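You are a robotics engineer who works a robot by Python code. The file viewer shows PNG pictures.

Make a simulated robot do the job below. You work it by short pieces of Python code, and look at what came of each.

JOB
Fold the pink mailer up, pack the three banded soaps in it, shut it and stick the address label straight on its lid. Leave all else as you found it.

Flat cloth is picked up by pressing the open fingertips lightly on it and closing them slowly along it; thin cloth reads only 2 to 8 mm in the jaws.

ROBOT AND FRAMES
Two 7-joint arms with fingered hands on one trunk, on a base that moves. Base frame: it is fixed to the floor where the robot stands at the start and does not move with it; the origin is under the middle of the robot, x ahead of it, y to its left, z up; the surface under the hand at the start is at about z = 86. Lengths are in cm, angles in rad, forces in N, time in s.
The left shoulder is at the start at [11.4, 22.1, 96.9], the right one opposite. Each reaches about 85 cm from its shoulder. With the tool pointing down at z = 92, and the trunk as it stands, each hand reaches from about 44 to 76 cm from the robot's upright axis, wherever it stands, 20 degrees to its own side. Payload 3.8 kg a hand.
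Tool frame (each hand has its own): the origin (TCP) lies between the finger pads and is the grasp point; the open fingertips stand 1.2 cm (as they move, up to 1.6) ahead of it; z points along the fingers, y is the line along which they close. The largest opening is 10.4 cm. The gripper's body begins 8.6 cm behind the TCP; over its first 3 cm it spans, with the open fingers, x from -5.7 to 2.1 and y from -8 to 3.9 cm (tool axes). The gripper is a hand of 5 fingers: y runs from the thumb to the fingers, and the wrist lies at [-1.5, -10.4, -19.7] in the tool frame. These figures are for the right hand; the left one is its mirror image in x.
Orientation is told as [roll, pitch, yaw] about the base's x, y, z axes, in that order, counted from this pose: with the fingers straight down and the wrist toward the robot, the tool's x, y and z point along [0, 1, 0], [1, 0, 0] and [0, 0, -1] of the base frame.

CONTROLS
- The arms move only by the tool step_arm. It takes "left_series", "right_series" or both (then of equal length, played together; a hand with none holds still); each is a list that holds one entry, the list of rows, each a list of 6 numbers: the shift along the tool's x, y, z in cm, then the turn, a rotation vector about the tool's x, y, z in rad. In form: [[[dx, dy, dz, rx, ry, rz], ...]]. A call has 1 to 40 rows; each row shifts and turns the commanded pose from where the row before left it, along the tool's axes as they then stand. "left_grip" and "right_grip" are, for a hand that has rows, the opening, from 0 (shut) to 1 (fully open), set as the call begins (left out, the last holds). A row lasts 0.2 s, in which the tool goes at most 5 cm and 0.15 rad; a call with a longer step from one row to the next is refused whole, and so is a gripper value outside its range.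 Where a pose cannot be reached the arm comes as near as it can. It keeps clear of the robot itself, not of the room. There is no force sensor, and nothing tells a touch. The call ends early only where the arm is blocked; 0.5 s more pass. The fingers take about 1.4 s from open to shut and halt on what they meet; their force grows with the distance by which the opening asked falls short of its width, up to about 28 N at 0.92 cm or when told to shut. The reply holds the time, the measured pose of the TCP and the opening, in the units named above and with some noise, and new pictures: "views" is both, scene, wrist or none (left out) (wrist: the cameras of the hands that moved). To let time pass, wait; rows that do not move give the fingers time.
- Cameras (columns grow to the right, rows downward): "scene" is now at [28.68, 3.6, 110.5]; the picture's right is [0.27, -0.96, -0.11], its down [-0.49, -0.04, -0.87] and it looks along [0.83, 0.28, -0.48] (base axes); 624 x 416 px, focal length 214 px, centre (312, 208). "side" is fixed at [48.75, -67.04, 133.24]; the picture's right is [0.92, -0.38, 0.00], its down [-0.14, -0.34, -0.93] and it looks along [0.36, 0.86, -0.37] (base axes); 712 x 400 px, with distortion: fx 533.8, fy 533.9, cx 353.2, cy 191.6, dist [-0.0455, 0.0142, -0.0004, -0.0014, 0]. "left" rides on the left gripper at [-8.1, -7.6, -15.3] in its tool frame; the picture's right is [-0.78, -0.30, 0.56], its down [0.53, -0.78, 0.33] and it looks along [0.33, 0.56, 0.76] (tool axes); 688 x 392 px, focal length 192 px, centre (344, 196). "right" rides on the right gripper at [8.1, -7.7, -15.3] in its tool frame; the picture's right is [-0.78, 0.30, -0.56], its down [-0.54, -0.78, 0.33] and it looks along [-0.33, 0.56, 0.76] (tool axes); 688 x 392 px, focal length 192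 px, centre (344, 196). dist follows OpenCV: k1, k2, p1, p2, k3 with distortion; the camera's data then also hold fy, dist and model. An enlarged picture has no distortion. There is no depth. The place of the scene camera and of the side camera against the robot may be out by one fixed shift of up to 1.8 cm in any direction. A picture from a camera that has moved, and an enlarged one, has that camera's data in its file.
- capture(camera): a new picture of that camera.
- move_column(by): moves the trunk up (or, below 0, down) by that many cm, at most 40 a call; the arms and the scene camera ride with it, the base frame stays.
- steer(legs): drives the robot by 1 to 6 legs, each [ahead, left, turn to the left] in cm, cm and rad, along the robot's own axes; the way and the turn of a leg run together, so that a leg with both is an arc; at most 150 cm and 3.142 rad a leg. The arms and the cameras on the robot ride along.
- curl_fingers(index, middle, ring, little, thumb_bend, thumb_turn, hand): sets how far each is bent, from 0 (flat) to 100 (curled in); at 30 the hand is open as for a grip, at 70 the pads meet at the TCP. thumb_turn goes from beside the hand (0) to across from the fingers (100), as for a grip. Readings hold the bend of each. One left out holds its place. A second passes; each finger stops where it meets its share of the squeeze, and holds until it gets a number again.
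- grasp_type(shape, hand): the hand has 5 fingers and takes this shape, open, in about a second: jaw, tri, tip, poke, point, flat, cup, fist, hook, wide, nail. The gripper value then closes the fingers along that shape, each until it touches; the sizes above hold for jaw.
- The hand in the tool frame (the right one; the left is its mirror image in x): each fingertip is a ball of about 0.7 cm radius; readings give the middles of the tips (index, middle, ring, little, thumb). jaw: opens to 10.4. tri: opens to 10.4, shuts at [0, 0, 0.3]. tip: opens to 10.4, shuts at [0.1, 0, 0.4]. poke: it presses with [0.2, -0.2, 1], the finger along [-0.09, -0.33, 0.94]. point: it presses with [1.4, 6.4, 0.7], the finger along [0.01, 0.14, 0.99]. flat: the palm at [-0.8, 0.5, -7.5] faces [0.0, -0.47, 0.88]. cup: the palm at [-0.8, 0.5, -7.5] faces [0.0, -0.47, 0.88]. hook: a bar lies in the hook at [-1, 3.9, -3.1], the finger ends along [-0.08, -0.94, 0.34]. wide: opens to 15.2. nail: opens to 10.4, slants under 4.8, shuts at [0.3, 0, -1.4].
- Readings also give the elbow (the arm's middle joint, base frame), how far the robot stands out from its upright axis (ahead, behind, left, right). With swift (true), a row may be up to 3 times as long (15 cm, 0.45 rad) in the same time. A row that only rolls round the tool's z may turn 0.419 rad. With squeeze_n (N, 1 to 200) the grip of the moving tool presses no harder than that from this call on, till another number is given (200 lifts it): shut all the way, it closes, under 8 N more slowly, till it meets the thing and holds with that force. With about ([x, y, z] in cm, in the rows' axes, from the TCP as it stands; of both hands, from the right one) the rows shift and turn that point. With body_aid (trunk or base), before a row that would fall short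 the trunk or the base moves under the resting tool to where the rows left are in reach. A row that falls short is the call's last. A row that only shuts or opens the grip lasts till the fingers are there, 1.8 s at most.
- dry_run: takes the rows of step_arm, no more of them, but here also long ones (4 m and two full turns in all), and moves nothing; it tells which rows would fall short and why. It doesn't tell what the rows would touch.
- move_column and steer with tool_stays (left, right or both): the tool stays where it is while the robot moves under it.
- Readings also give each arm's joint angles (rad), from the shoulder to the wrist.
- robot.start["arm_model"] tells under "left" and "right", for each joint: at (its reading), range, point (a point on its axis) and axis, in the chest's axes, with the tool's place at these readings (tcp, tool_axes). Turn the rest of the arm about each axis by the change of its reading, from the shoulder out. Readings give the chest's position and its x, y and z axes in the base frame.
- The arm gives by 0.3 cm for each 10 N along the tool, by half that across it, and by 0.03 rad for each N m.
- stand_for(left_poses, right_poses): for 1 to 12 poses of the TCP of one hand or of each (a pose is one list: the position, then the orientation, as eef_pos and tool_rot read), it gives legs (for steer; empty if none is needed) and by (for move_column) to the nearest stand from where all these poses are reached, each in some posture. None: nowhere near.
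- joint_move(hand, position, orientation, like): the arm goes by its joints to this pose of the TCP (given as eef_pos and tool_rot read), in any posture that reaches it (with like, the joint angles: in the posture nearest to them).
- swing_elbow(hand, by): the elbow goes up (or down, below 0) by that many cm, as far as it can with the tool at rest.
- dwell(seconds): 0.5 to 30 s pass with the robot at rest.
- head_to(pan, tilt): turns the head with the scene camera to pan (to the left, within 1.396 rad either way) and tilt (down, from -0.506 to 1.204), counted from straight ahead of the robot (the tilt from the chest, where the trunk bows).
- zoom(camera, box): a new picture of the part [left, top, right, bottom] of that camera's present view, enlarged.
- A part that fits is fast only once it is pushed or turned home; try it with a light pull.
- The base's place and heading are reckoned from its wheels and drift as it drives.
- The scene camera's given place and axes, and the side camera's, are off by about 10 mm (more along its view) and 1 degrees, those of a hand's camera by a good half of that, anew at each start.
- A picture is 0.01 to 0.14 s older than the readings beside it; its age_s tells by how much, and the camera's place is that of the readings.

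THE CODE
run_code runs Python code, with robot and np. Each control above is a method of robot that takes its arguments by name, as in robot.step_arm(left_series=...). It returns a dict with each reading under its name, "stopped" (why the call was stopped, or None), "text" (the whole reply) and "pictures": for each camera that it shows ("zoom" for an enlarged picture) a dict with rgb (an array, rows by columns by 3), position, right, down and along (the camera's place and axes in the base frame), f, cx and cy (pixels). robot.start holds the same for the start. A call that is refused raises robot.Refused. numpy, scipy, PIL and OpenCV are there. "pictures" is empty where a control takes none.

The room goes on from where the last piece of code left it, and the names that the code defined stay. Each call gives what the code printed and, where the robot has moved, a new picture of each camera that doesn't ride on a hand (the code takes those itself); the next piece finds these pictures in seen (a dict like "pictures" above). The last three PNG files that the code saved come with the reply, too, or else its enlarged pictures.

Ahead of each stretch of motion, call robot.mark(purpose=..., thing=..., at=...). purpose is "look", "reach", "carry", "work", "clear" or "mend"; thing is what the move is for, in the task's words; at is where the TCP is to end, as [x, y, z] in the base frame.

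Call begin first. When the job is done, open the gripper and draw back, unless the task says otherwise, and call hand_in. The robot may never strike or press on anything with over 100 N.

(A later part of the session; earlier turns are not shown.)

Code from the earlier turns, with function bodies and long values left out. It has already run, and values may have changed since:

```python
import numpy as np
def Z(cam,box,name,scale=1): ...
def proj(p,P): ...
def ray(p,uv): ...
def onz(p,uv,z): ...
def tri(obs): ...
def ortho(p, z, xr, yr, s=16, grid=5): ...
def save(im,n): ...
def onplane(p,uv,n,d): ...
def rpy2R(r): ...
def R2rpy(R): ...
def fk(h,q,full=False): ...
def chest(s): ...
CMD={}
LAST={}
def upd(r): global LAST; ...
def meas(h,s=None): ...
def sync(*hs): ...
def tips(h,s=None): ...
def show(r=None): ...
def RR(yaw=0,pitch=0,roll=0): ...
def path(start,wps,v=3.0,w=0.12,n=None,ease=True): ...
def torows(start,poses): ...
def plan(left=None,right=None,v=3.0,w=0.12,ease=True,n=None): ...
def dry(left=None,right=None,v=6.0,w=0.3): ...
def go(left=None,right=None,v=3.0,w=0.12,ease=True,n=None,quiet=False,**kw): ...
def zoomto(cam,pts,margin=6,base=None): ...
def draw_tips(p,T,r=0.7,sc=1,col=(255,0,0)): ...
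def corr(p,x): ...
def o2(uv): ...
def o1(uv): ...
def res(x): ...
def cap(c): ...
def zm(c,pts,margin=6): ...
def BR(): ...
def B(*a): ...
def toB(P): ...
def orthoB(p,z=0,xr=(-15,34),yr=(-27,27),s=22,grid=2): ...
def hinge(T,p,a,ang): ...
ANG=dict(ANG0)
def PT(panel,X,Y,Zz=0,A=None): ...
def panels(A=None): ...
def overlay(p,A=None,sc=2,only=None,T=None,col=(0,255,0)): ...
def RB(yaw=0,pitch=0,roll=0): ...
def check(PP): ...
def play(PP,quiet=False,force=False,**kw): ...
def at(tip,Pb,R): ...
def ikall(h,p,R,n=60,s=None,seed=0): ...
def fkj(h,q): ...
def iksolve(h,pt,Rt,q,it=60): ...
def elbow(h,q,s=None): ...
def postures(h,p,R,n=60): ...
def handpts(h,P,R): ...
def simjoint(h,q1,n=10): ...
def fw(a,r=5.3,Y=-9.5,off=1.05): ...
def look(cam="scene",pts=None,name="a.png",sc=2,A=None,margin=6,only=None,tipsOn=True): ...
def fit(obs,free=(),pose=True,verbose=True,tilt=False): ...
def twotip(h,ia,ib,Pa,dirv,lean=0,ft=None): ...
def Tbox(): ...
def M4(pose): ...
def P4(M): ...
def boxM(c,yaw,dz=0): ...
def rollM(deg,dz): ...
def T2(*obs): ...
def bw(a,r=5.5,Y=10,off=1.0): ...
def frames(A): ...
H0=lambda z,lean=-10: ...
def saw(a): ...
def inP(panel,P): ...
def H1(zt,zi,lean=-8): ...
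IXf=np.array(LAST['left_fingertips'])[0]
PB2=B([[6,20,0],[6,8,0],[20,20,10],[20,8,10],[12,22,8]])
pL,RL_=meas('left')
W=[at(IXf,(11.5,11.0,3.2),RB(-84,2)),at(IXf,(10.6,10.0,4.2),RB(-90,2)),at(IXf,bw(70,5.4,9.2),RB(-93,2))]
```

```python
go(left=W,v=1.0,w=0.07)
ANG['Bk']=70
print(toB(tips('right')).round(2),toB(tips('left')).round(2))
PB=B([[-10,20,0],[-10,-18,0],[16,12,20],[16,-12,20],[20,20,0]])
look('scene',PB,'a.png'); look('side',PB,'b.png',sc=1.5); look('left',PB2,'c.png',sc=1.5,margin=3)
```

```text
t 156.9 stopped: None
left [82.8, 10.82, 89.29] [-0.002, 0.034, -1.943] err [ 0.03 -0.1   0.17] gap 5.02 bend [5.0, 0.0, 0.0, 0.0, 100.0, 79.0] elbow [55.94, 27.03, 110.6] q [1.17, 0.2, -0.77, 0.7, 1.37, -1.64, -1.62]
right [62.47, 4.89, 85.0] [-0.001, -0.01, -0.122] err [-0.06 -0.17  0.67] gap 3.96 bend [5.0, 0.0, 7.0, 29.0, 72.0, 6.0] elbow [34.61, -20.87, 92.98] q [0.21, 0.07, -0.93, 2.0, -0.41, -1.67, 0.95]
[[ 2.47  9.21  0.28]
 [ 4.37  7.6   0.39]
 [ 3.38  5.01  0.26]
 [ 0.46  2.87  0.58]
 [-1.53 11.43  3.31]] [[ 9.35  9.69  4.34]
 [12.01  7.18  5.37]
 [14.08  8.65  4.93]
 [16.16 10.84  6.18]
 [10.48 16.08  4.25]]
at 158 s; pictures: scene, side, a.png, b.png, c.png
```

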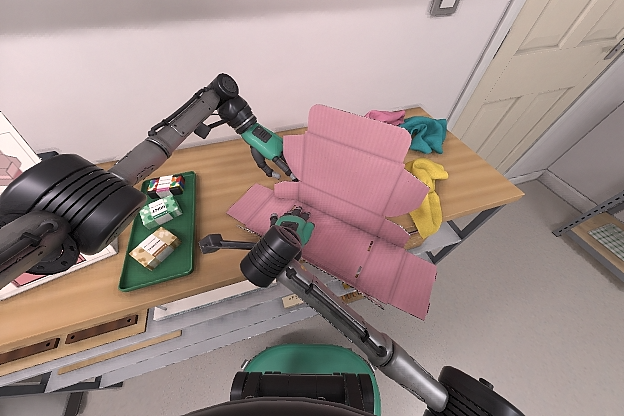

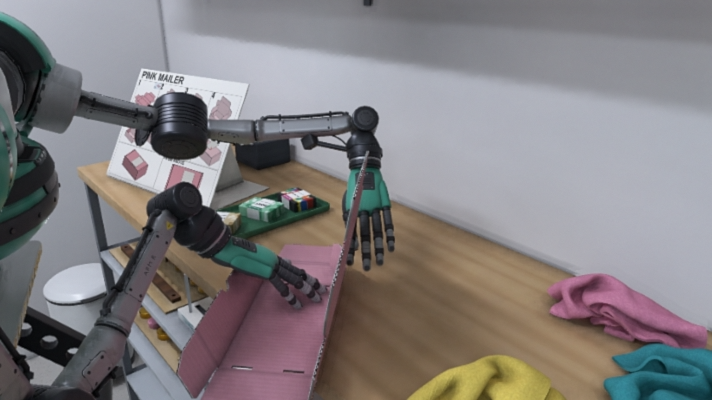

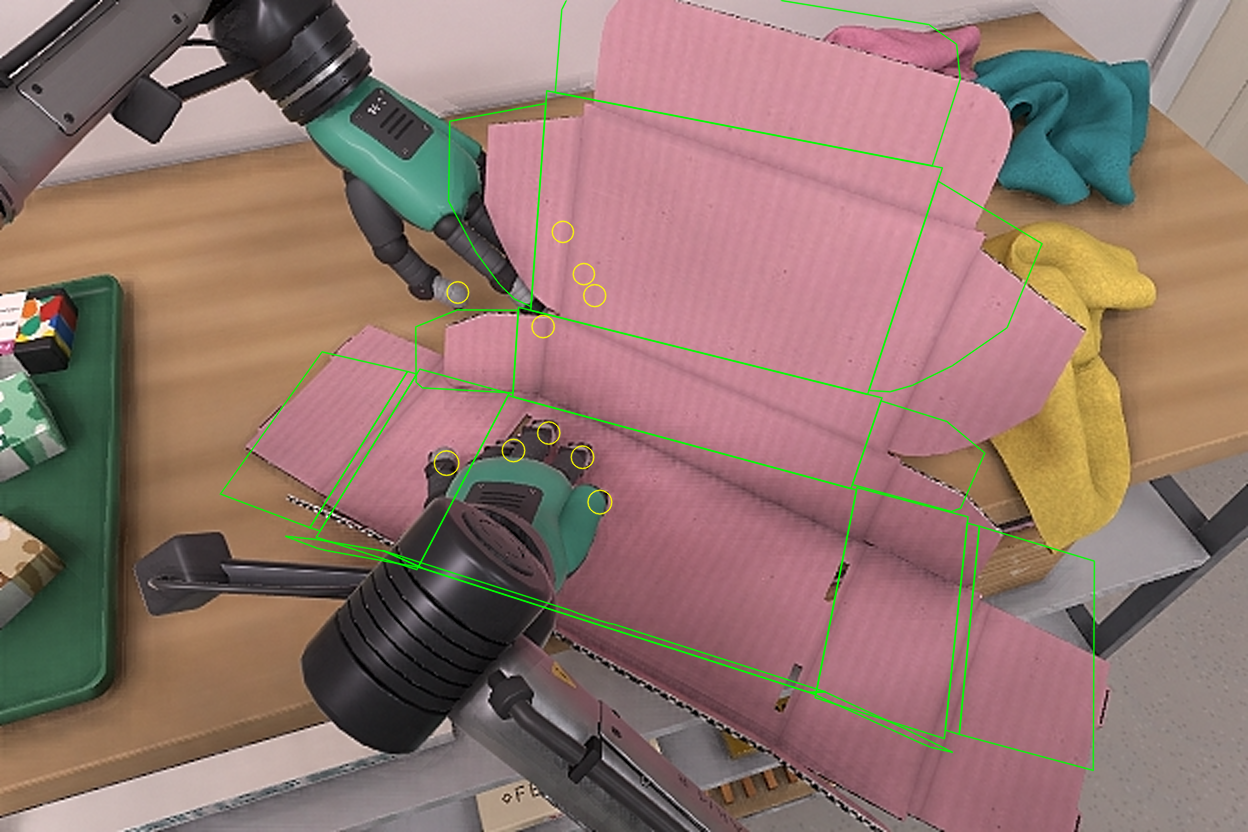

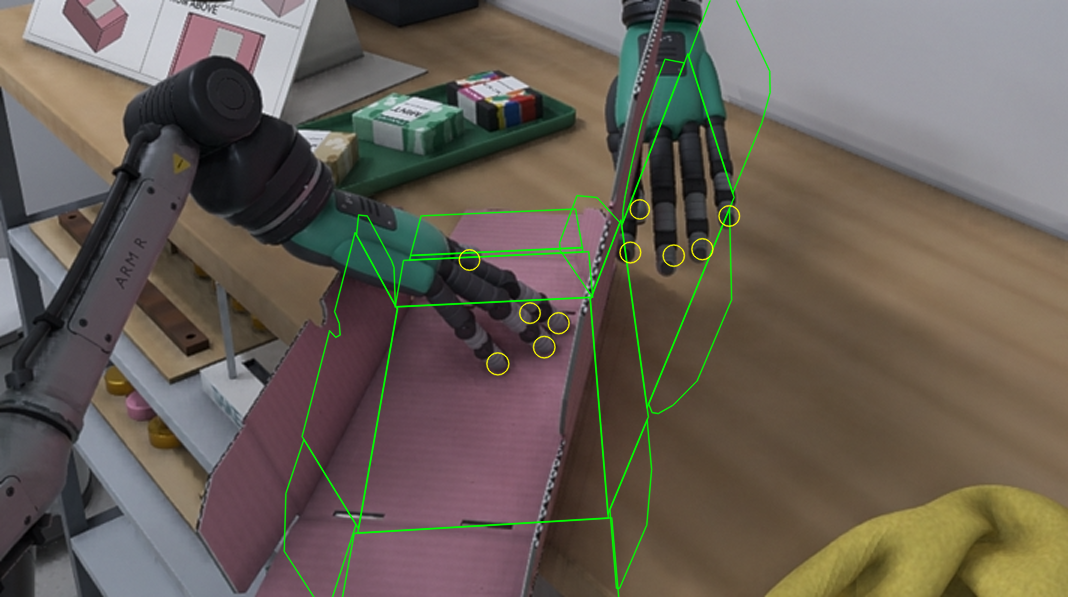

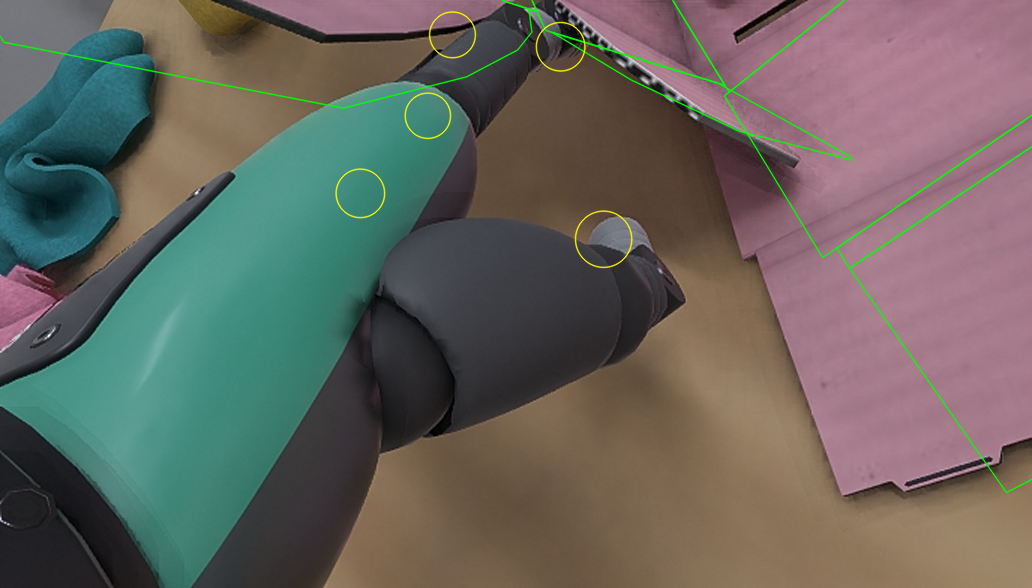

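```python
obs=[('a',(836,581),'base',3.5,-10.66),('a',(789,688),'base',-3.5,-10.66),('a',(247,446),'iL',-6.05,24.78),('a',(367,325),'iL',6.05,24.78),
('a',(1085,328),'wR',23.4,-15.75),('a',(488,125),'wL',23.4,15.75),('a',(585,102),'lid',26,10.2),('a',(984,233),'lid',26,-10.2),
('b',(486,523),'base',3.5,-10.66),('b',(359,515),'base',-3.5,-10.66),('c',(845,495),'iL',6.05,24.78)]
fit(obs,('Bk','wL','lid'))
print(toB(tips('right')).round(2),toB(tips('left')).round(2))
PB2=B([[6,16,0],[6,8,0],[12,16,10],[12,8,10],[3,14,5]])
look('right',PB2,'d.png',sc=1.5,margin=2); look('side',PB2,'b.png',sc=1.5,margin=2); look('left',PB2,'c.png',sc=1.5,margin=2)
```

```text
BOX [64.93 -2.91] -0.5212 {'Bk': 67.5, 'wL': 6.7, 'lid': 10.2} res [0.02 0.06 0.19 0.05 0.07 0.03 0.04 0.03 0.04 0.03 0.2 ]
[[ 1.92  9.88  0.28]
 [ 4.09  8.65  0.39]
 [ 3.61  5.92  0.26]
 [ 1.14  3.27  0.58]
 [-2.43 11.3   3.31]] [[ 8.59 11.64  4.34]
 [11.68  9.67  5.37]
 [13.43 11.51  4.93]
 [15.07 14.05  6.18]
 [ 8.49 18.13  4.25]]
at 158 s; pictures: d.png, b.png, c.png
```

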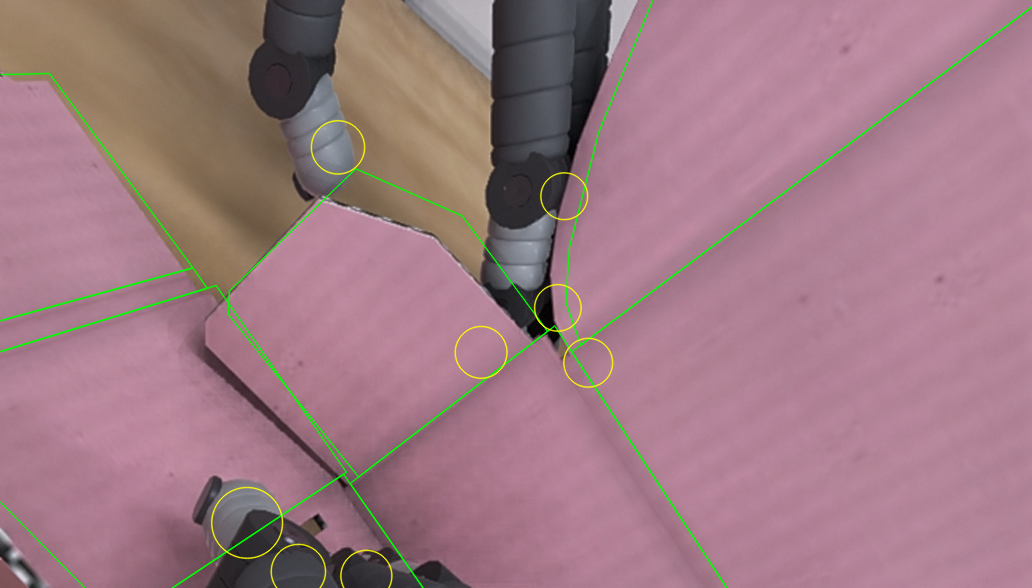

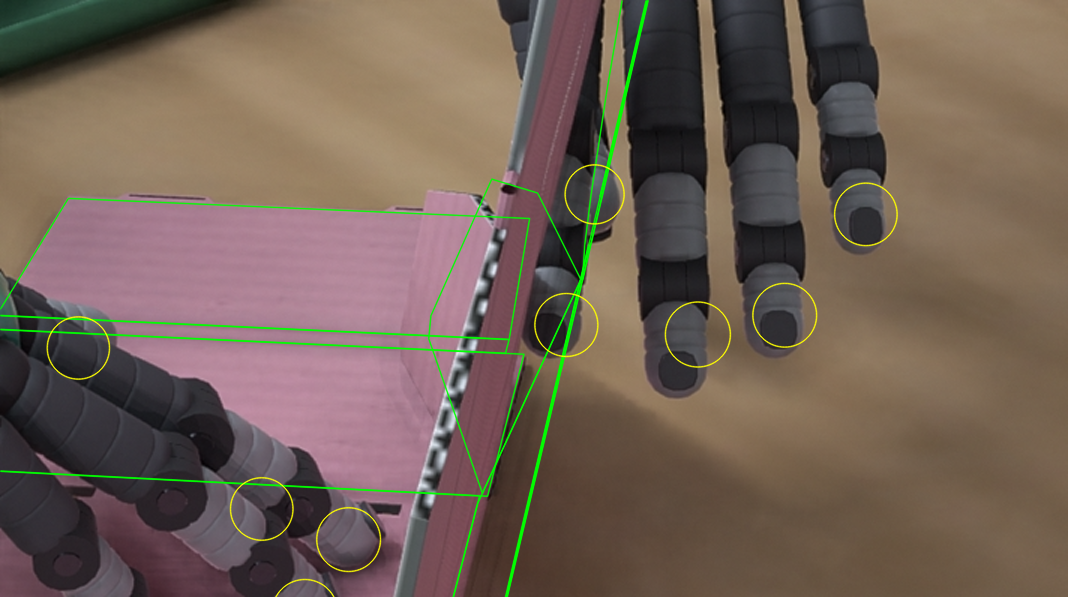

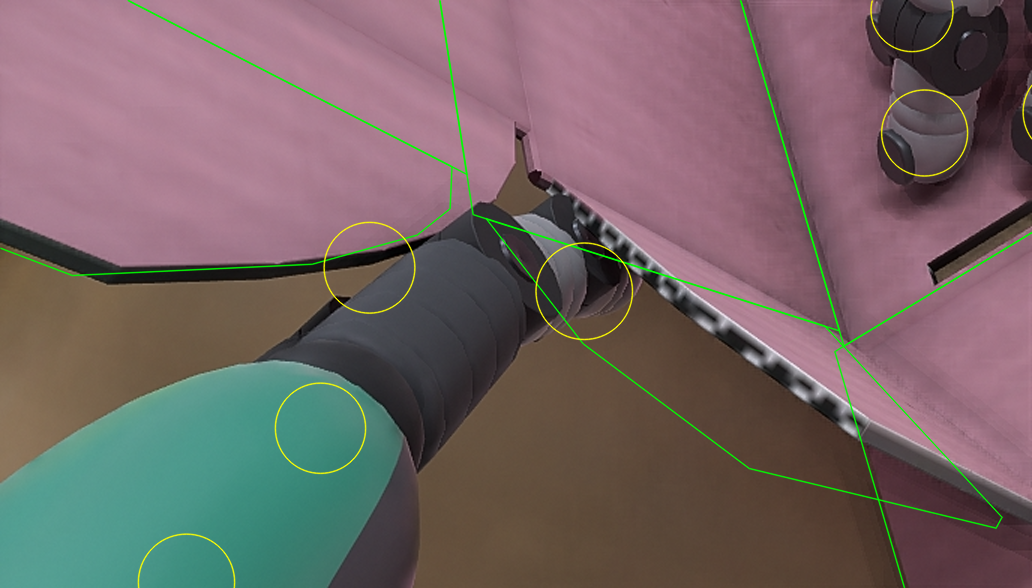

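```python
print(toB(CMD['left'][0]+CMD['left'][1]@IXf).round(2), np.degrees(R2rpy(BR().T@CMD['left'][1])).round(1))
W=[at(IXf,(9.05,11.1,4.0),RB(-83,-8)),at(IXf,(9.25,10.2,3.95),RB(-85,-8)),at(IXf,(9.3,8.7,3.95),RB(-86,-8))]
dry(left=W)
go(left=W,v=0.8,w=0.06)
ANG['Bk']=69; ANG['lid']=0; ANG['wL']=0
print(toB(tips('right')).round(2),toB(tips('left')).round(2))
PB=B([[-10,25,0],[-10,-14,0],[16,12,20],[16,-12,20],[20,20,0]])
look('scene',PB,'a.png'); look('side',B([[-8,-12,0],[12,-12,8],[12,25,8],[-8,25,0]]),'b.png',sc=1.5,margin=2); look('left',PB2,'c.png',sc=1.5,margin=3)
```

```text
[ 8.72 11.17  4.77] [  0.    2.  -82.2]
left hand would fall short: row 2 (row 2: the arm is stretched; short by 2.5 cm and 0.052 rad; the last pose is in reach with the trunk moved by -10.0 cm; with body_aid the robot looks for a place from which the rows are in reach)
left fingertips at the last pose, as now bent (base frame): [[76.9, 0.2, 90.2], [78.9, -2.0, 90.1], [81.3, -2.2, 90.3], [84.1, -1.0, 91.2], [80.8, 5.8, 88.5]]
DRY: left hand would fall short: row 4, 5 (row 4: the arm is stretched; short by 0.4 cm and 0.035 rad; the last pose is in reach with the trunk moved by -10.0 cm; with body_aid the robot looks for a place from which the rows are in reach)
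left fingertips at the last pose, as now bent (base frame): [[76.9, 0.2, 90.2], [78.9, -2.0, 90.1], [81.2, -2.2, 90.4], [84.1, -1.0, 91.2], [80.8, 5.8, 88.5]]
Traceback (most recent call last):
  File "code84", line 5, in <module>
    go(left=W,v=0.8,w=0.06)
    ~~^^^^^^^^^^^^^^^^^^^^^
  File "code12", line 39, in go
    return play(plan(left,right,v,w,ease,n),quiet,**kw)
  File "code28", line 10, in play
    if not force and not check(PP): raise RuntimeError("not in reach")
                                    ^^^^^^^^^^^^^^^^^^^^^^^^^^^^^^^^^^
RuntimeError: not in reach
at 158 s; pictures: scene, side
```

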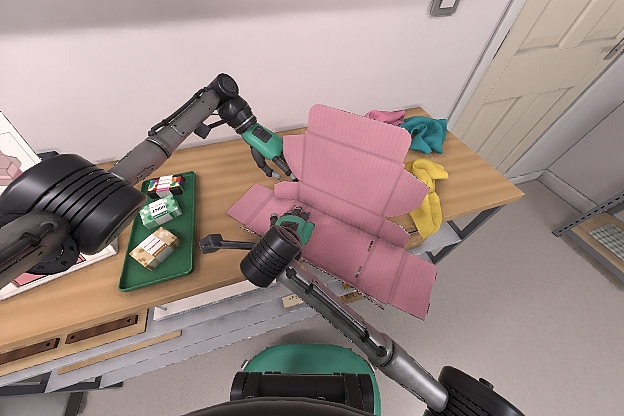

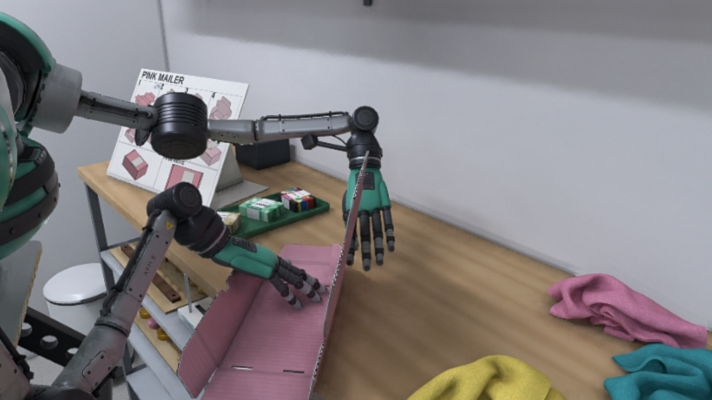

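```python
print({k:v for k,v in LAST.items() if k not in('pictures','text') and 'finger' not in k})
for yw,pt in ((-82,-8),(-80,-8),(-83,-5),(-84,-3)):
    print(yw,pt); dry(left=[at(IXf,(9.05,11.1,4.0),RB(yw,pt)),at(IXf,(9.3,8.7,3.95),RB(yw,pt))])
```

```text
{'stopped': None, 'time': 156.9, 'left_eef_pos': [82.8, 10.82, 89.29], 'left_tool_rot': [-0.002, 0.034, -1.943], 'left_shape': 'fingers', 'left_bend': [5.0, 0.0, 0.0, 0.0, 100.0, 79.0], 'left_joint angles': [1.169, 0.204, -0.766, 0.702, 1.367, -1.642, -1.618], 'left_elbow': [55.94, 27.03, 110.6], 'right_eef_pos': [62.47, 4.89, 85.0], 'right_tool_rot': [-0.001, -0.01, -0.122], 'right_shape': 'fingers', 'right_bend': [5.0, 0.0, 7.0, 29.0, 72.0, 6.0], 'right_joint angles': [0.211, 0.072, -0.929, 2.0, -0.41, -1.674, 0.946], 'right_elbow': [34.61, -20.87, 92.98], "left joints allow a turn about the tool's z of": [0.175, -3.491], 'trunk travel left (down, up)': [-29.2, 16.4], 'robot x, y, heading': [25.84, 1.17, -0.006], 'stands out': [67.0, 36.9, 33.5, 30.0], 'chest position': [24.8, 1.15, 121.97], 'chest axes': [[0.9974, -0.0063, -0.0719], [0.0064, 1.0, 0.001], [0.0719, -0.0015, 0.9974]], 'head pan, tilt': [0.0, 0.848]}
-82 -8
every row is in reach
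left fingertips at the last pose, as now bent (base frame): [[76.9, 0.2, 90.2], [79.0, -1.9, 90.1], [81.4, -1.9, 90.3], [84.1, -0.5, 91.2], [80.4, 6.0, 88.5]]
-80 -8
every row is in reach
left fingertips at the last pose, as now bent (base frame): [[76.9, 0.2, 90.2], [79.1, -1.8, 90.1], [81.5, -1.8, 90.3], [84.1, -0.3, 91.2], [80.2, 6.1, 88.5]]
-83 -5
every row is in reach
left fingertips at the last pose, as now bent (base frame): [[76.9, 0.2, 90.2], [79.0, -1.9, 90.0], [81.4, -2.0, 90.3], [84.1, -0.7, 91.3], [80.5, 6.1, 88.8]]
-84 -3
every row is in reach
left fingertips at the last pose, as now bent (base frame): [[76.9, 0.2, 90.2], [79.0, -1.9, 90.0], [81.3, -2.1, 90.3], [84.1, -0.8, 91.4], [80.6, 6.0, 89.1]]
at 158 s; pictures: scene, side
```

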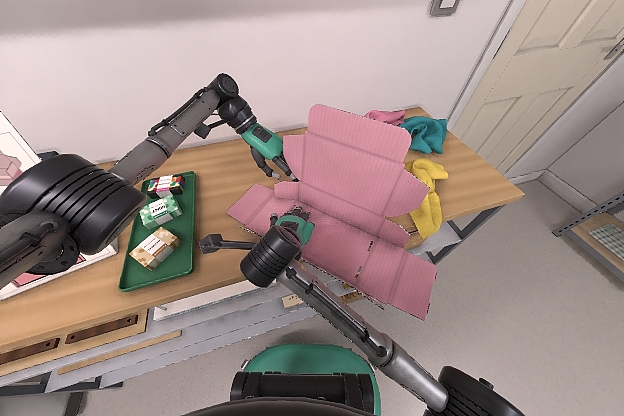

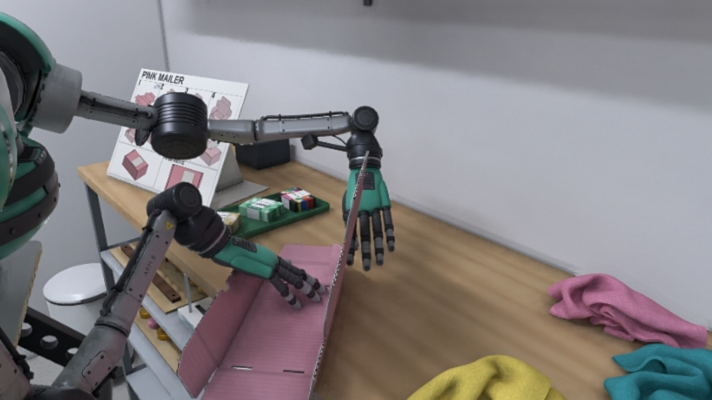

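```python
W=[at(IXf,(9.05,11.1,4.0),RB(-82,-7)),at(IXf,(9.3,10.2,3.9),RB(-82,-7)),at(IXf,(9.4,8.8,3.9),RB(-82,-7))]
go(left=W,v=0.8,w=0.06)
ANG['Bk']=70; ANG['lid']=0; ANG['wL']=0
print(toB(tips('right')).round(2),toB(tips('left')).round(2))
PB=B([[-10,25,0],[-10,-14,0],[16,12,20],[16,-12,20],[20,20,0]])
look('scene',PB,'a.png'); look('side',B([[-8,-12,0],[12,-12,8],[12,25,8],[-8,25,0]]),'b.png',sc=1.5,margin=2); look('left',PB2,'c.png',sc=1.5,margin=3)
```

```text
t 160.4 stopped: None
left [82.04, 8.31, 86.53] [-0.004, -0.117, -1.947] err [ 0.04  0.18 -0.23] gap 6.12 bend [0.0, 0.0, 0.0, 0.0, 100.0, 79.0] elbow [55.87, 24.52, 110.59] q [1.17, 0.12, -0.71, 0.48, 1.42, -1.62, -1.76]
right [62.65, 4.93, 84.86] [-0.002, -0.007, -0.125] err [ 0.12 -0.13  0.53] gap 4.04 bend [5.0, 0.0, 7.0, 28.0, 72.0, 6.0] elbow [34.61, -20.87, 92.98] q [0.21, 0.07, -0.92, 2.0, -0.41, -1.68, 0.94]
[[ 2.07  9.85  0.31]
 [ 4.22  8.59  0.21]
 [ 3.76  6.05  0.18]
 [ 1.28  3.42  0.48]
 [-2.26 11.42  3.15]] [[ 9.42  8.63  4.25]
 [11.81  8.17  3.32]
 [13.93  9.36  3.63]
 [15.55 12.05  4.52]
 [ 9.04 15.81  1.87]]
at 162 s; pictures: scene, side, a.png, b.png, c.png
```

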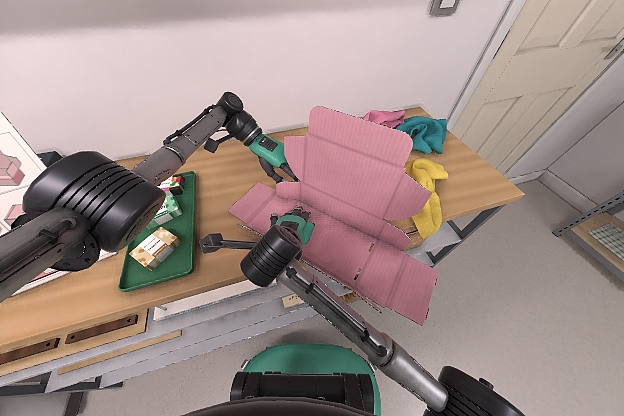

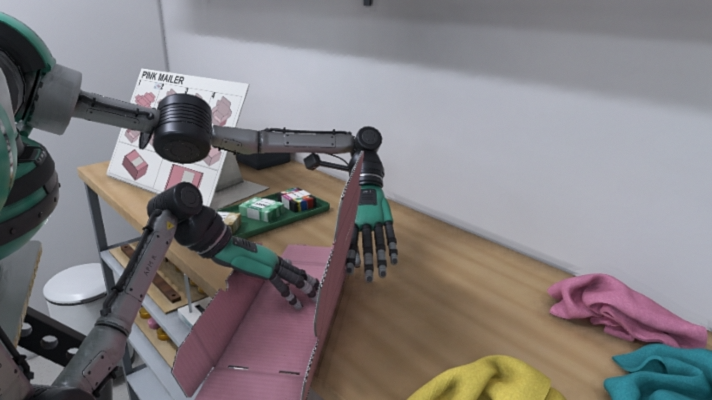

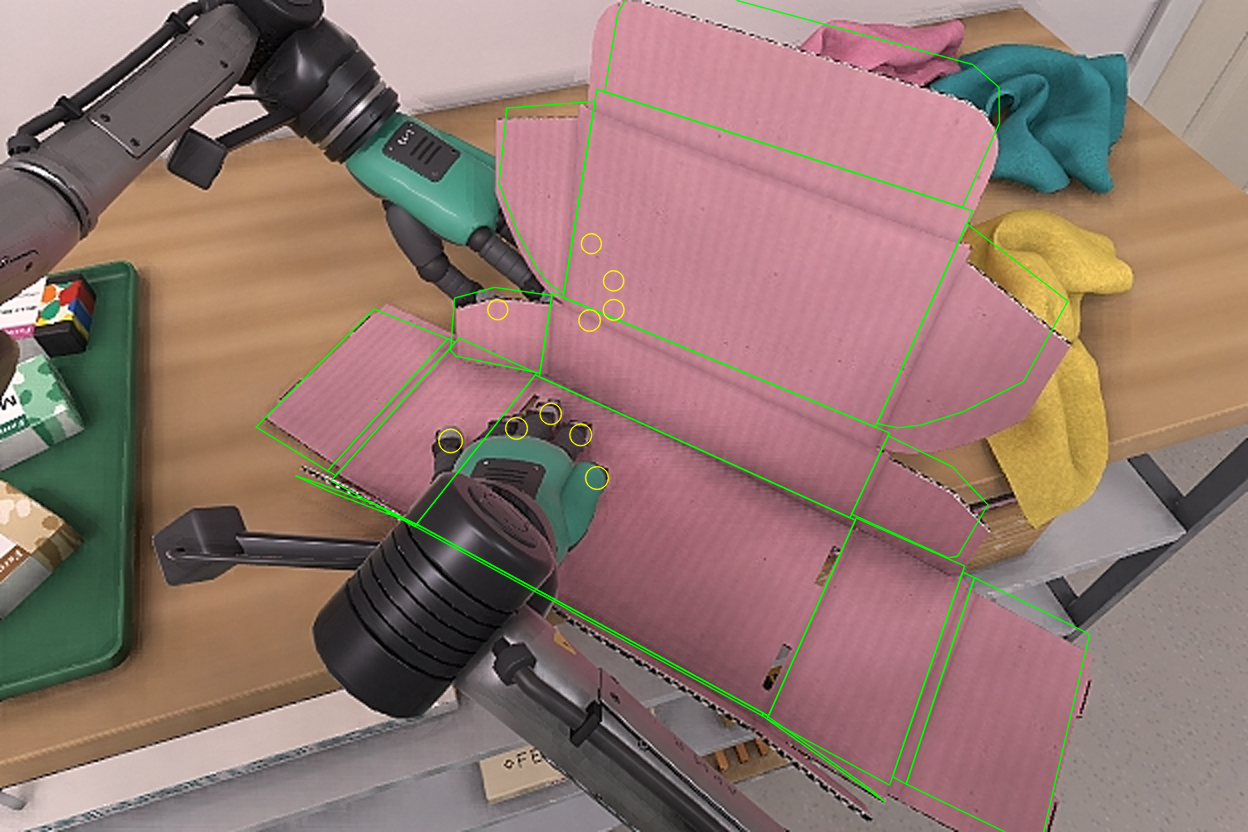

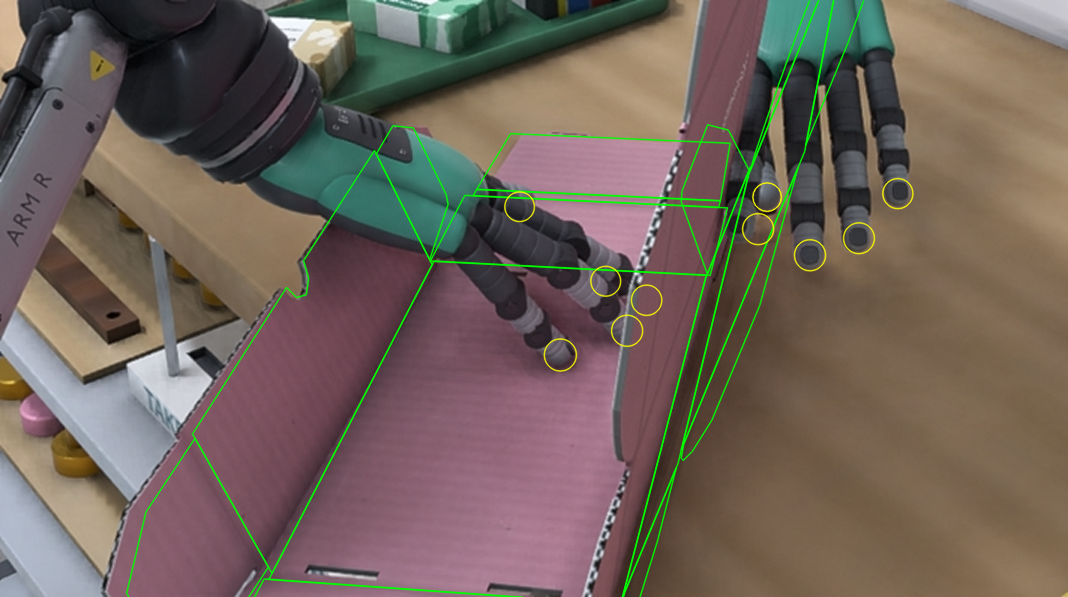

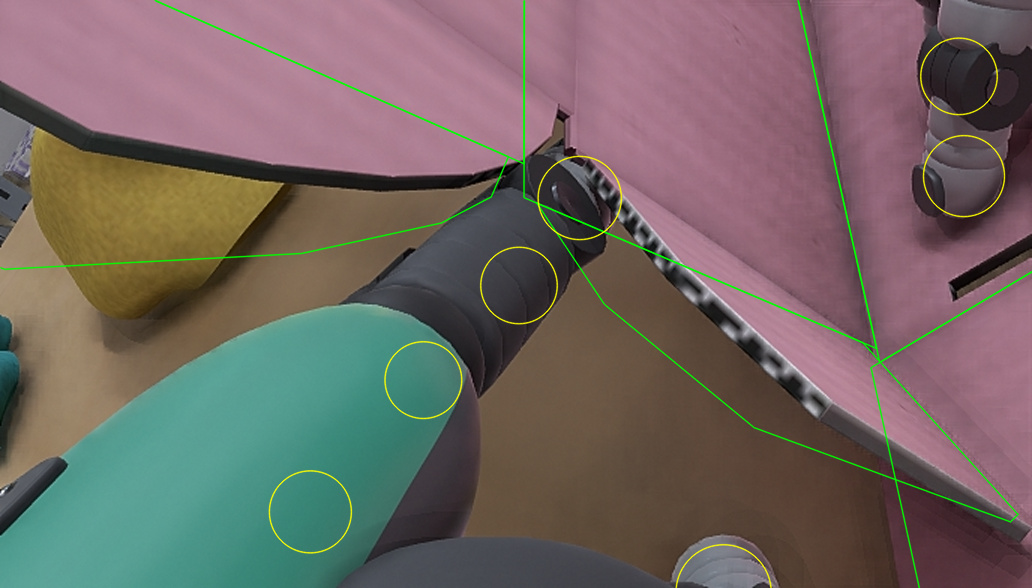

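```python
robot.mark(purpose="work",thing="pink mailer: crease the back wall past upright",at=list(map(float,at(IXf,bw(135,5.0,8.0),RB(-95,12))[0])))
W=[at(IXf,(8.4,8.4,4.3),RB(-86,-3)),at(IXf,(7.0,8.0,4.8),RB(-92,3))]
go(left=W,v=0.8,w=0.06)
ANG['Bk']=97
print(toB(tips('right')).round(2),toB(tips('left')).round(2))
PB=B([[-10,25,0],[-10,-14,0],[6,12,24],[6,-12,24],[20,20,0]])
look('scene',PB,'a.png'); look('side',B([[-8,-12,0],[12,-12,8],[12,25,8],[-8,25,0]]),'b.png',sc=1.5,margin=2); look('right',B([[0,18,0],[8,18,8],[8,5,8],[0,5,0]]),'d.png',sc=1.5,margin=2)
```

```text
t 163.6 stopped: None
left [81.0, 8.0, 89.39] [-0.008, 0.049, -2.121] err [-0.11 -0.13  0.08] gap 5.97 bend [0.0, 0.0, 0.0, 0.0, 100.0, 79.0] elbow [56.07, 25.19, 110.12] q [1.17, 0.14, -0.79, 0.72, 1.34, -1.71, -1.69]
right [62.56, 4.81, 84.92] [-0.002, -0.005, -0.114] err [ 0.03 -0.25  0.59] gap 3.99 bend [5.0, 1.0, 7.0, 28.0, 72.0, 6.0] elbow [34.9, -20.77, 92.94] q [0.21, 0.07, -0.92, 2.0, -0.4, -1.67, 0.94]
[[ 2.04  9.79  0.33]
 [ 4.2   8.71  0.32]
 [ 3.65  6.01  0.19]
 [ 1.29  3.35  0.53]
 [-2.33 11.32  3.2 ]] [[ 7.77  7.43  5.37]
 [ 9.27  6.7   4.42]
 [11.57  7.44  4.86]
 [13.63  9.63  6.14]
 [ 7.88 14.84  4.32]]
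at 164 s; pictures: scene, side, a.png, b.png, d.png
```

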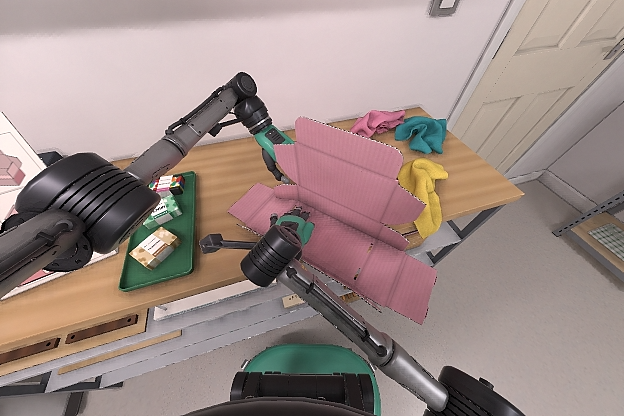

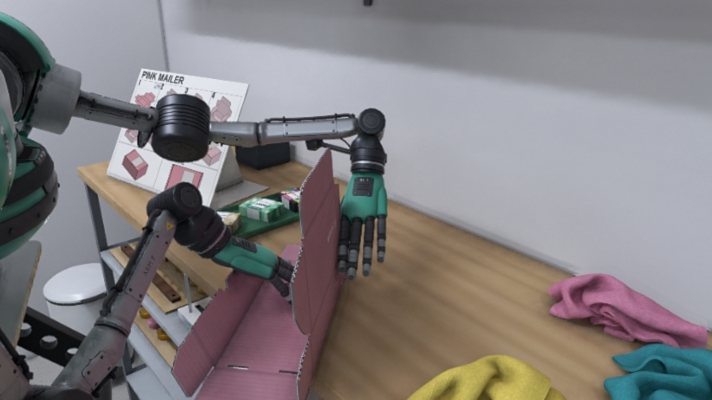

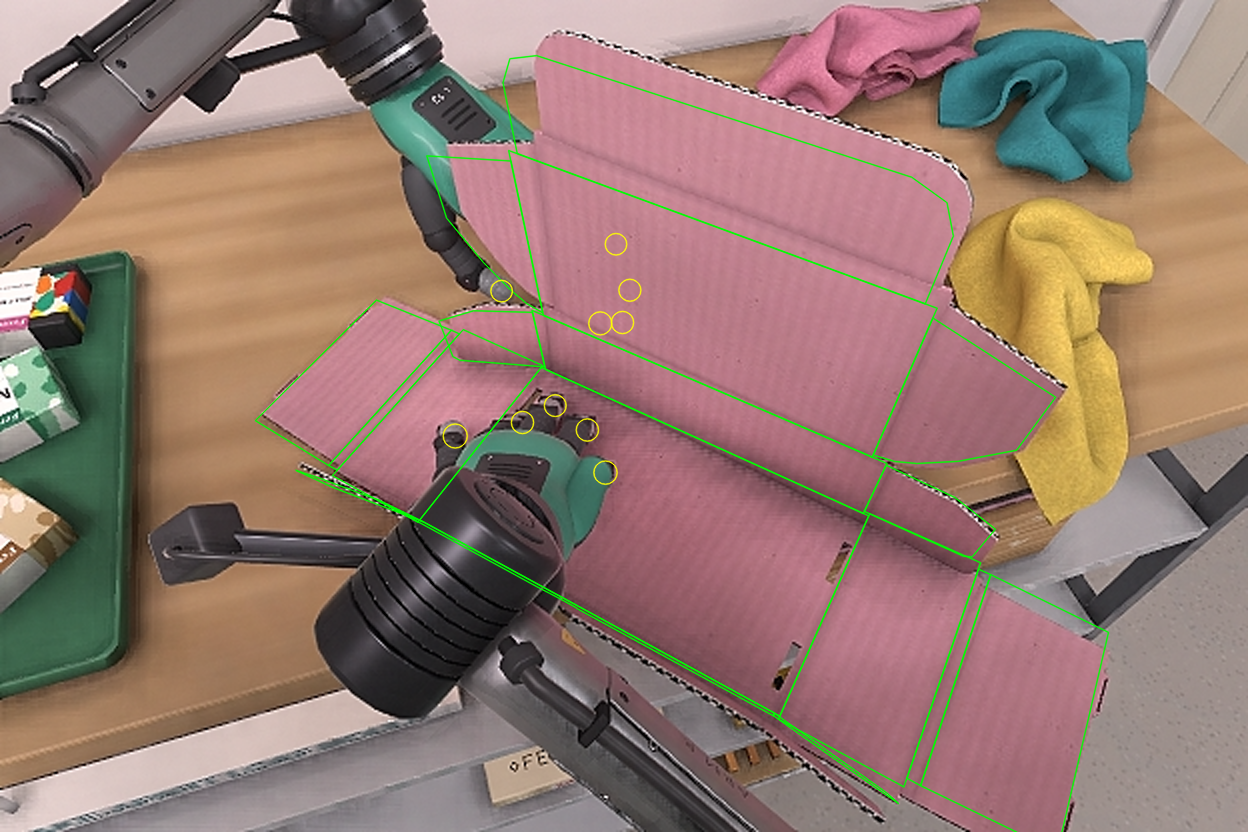

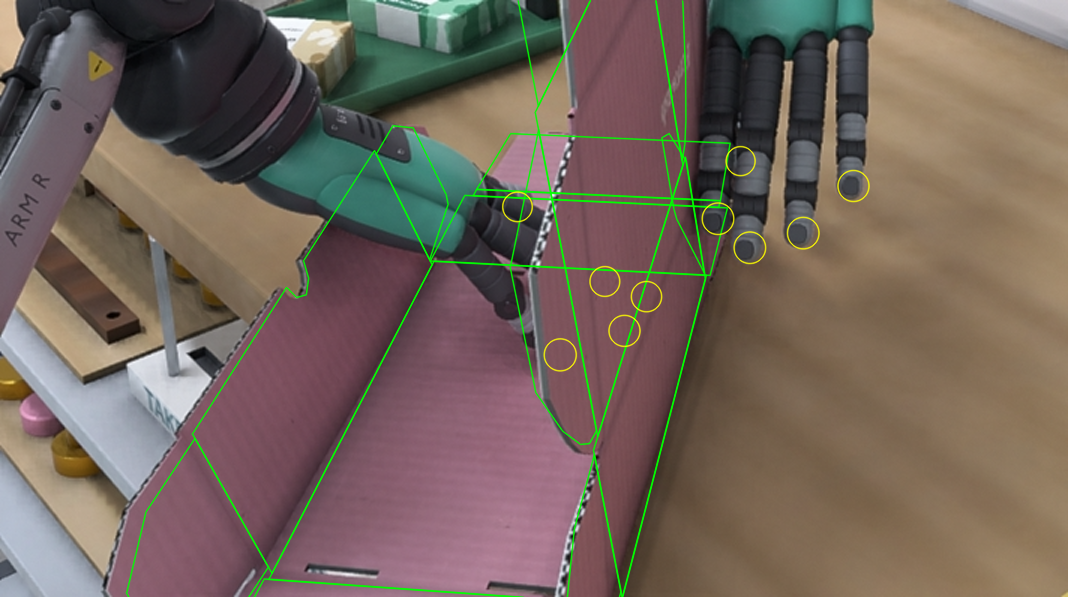

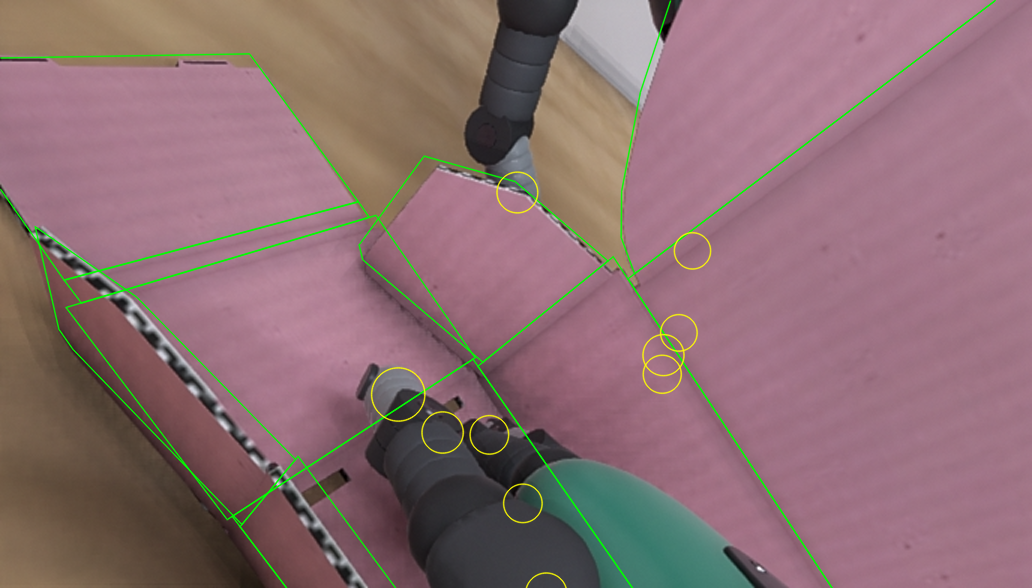

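```python
W=[at(IXf,(5.8,8.0,4.8),RB(-94,8)),at(IXf,(4.6,8.0,4.5),RB(-95,12))]
go(left=W,v=0.8,w=0.06)
ANG['Bk']=115
print(toB(tips('right')).round(2),toB(tips('left')).round(2))
PB=B([[-10,25,0],[-10,-14,0],[-2,12,24],[-2,-12,24],[20,20,0]])
look('scene',PB,'a.png'); look('side',B([[-8,-12,0],[12,-12,8],[12,25,8],[-8,25,0]]),'b.png',sc=1.5,margin=2); look('right',B([[0,18,0],[8,18,8],[8,5,8],[0,5,0]]),'d.png',sc=1.5,margin=2)
```

```text
t 165.2 stopped: None
left [79.64, 8.76, 90.79] [-0.003, 0.191, -2.145] err [ 0.12 -0.38  0.24] gap 5.79 bend [0.0, 0.0, 0.0, 0.0, 100.0, 79.0] elbow [55.3, 28.0, 109.41] q [1.13, 0.25, -0.87, 1.0, 1.31, -1.72, -1.55]
right [62.6, 4.95, 85.14] [-0.001, -0.016, -0.109] err [ 0.07 -0.11  0.81] gap 3.95 bend [5.0, 1.0, 8.0, 28.0, 72.0, 6.0] elbow [34.76, -20.96, 93.07] q [0.21, 0.07, -0.93, 2.0, -0.41, -1.67, 0.94]
[[ 1.92 10.06  0.59]
 [ 3.95  8.89  0.55]
 [ 3.44  6.34  0.43]
 [ 1.25  3.51  0.81]
 [-2.45 11.45  3.49]] [[ 5.88  7.39  5.19]
 [ 7.44  6.57  4.29]
 [ 9.75  7.18  4.85]
 [11.85  9.12  6.44]
 [ 6.24 14.67  5.33]]
at 165 s; pictures: scene, side, a.png, b.png, d.png
```

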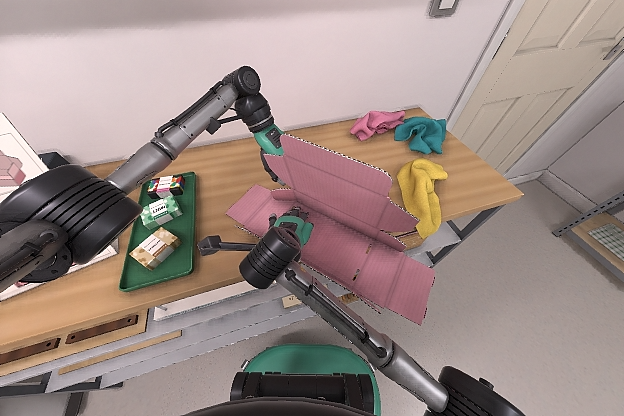

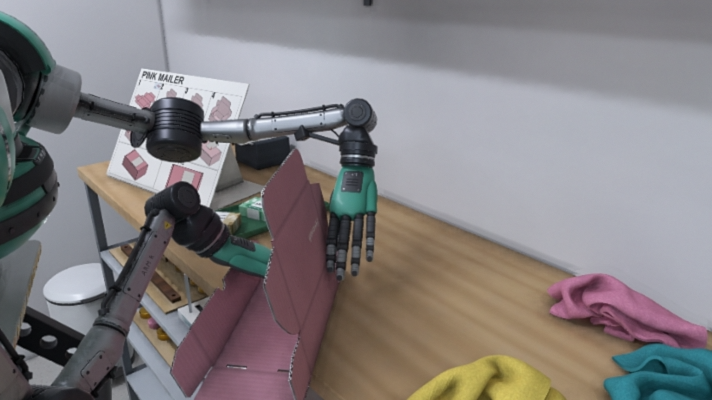

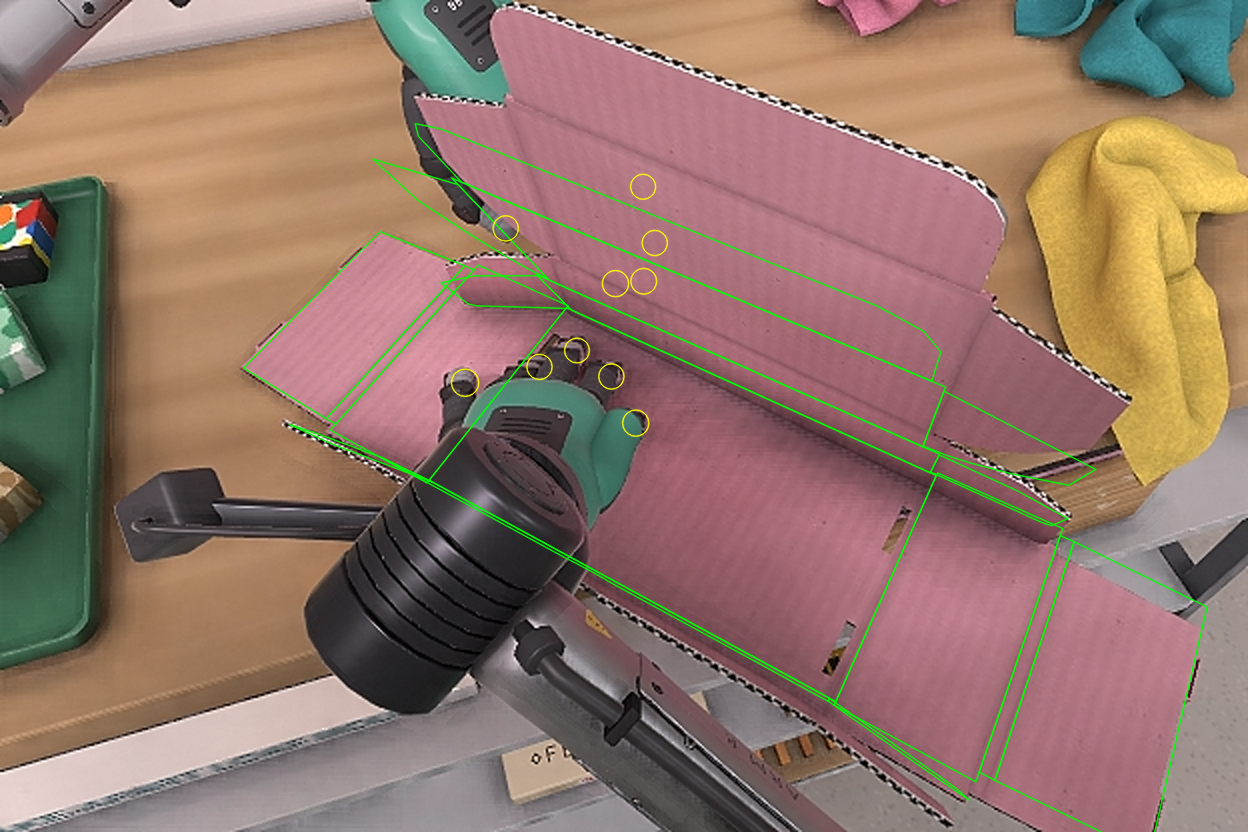

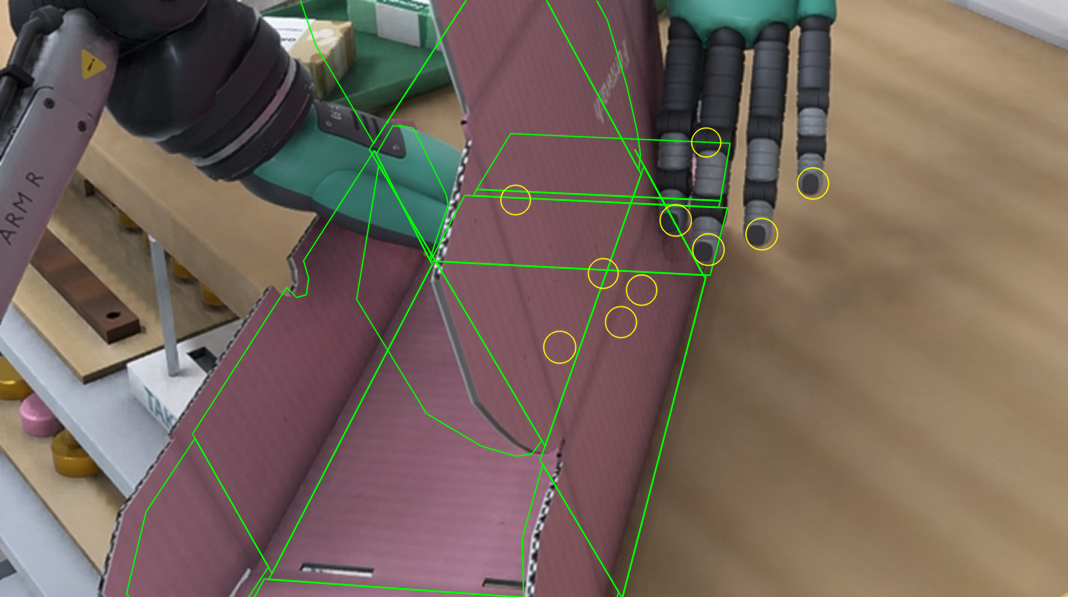

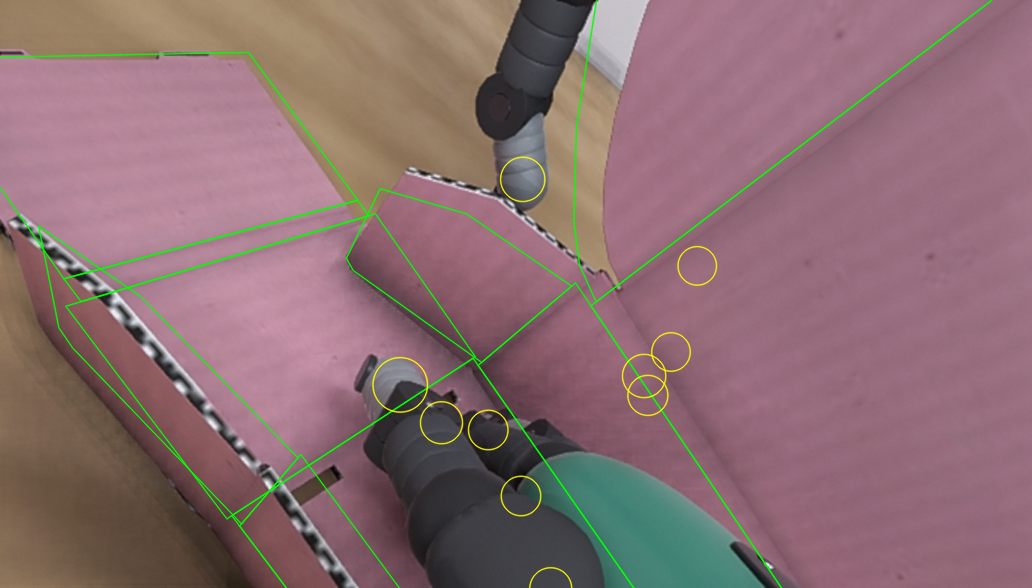

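```python
W=[at(IXf,(3.7,8.0,4.35),RB(-96,13)),at(IXf,(2.8,8.0,4.0),RB(-97,14))]
go(left=W,right=[(CMD['right'][0]+[0,0,0.4],CMD['right'][1])],v=0.6,w=0.06)
ANG['Bk']=122
print(toB(tips('right')).round(2),toB(tips('left')).round(2))
look('scene',PB,'a.png'); look('side',B([[-8,-12,0],[12,-12,8],[12,25,8],[-8,25,0],[-5,10,20]]),'b.png',sc=1.5,margin=2); look('right',B([[0,18,0],[8,18,8],[8,5,8],[0,5,0]]),'d.png',sc=1.5,margin=2)
```

```text
t 166.5 stopped: None
left [78.54, 9.45, 90.87] [0.006, 0.212, -2.166] err [ 0.32 -0.36  0.48] gap 5.91 bend [0.0, 0.0, 0.0, 0.0, 100.0, 79.0] elbow [54.6, 29.53, 108.46] q [1.09, 0.3, -0.87, 1.12, 1.3, -1.74, -1.52]
right [62.45, 5.23, 85.5] [0.005, -0.012, -0.108] err [-0.08  0.17  0.77] gap 3.99 bend [5.0, 1.0, 7.0, 28.0, 72.0, 6.0] elbow [34.79, -20.71, 93.0] q [0.21, 0.07, -0.93, 2.01, -0.4, -1.67, 0.94]
[[ 1.66 10.23  0.92]
 [ 3.68  9.06  0.86]
 [ 3.3   6.54  0.86]
 [ 0.99  3.68  1.11]
 [-2.69 11.61  3.85]] [[ 4.98  7.28  5.23]
 [ 6.22  6.58  4.04]
 [ 8.21  7.16  4.75]
 [10.34  9.02  6.4 ]
 [ 4.87 14.72  5.34]]
at 167 s; pictures: scene, side, a.png, b.png, d.png
```

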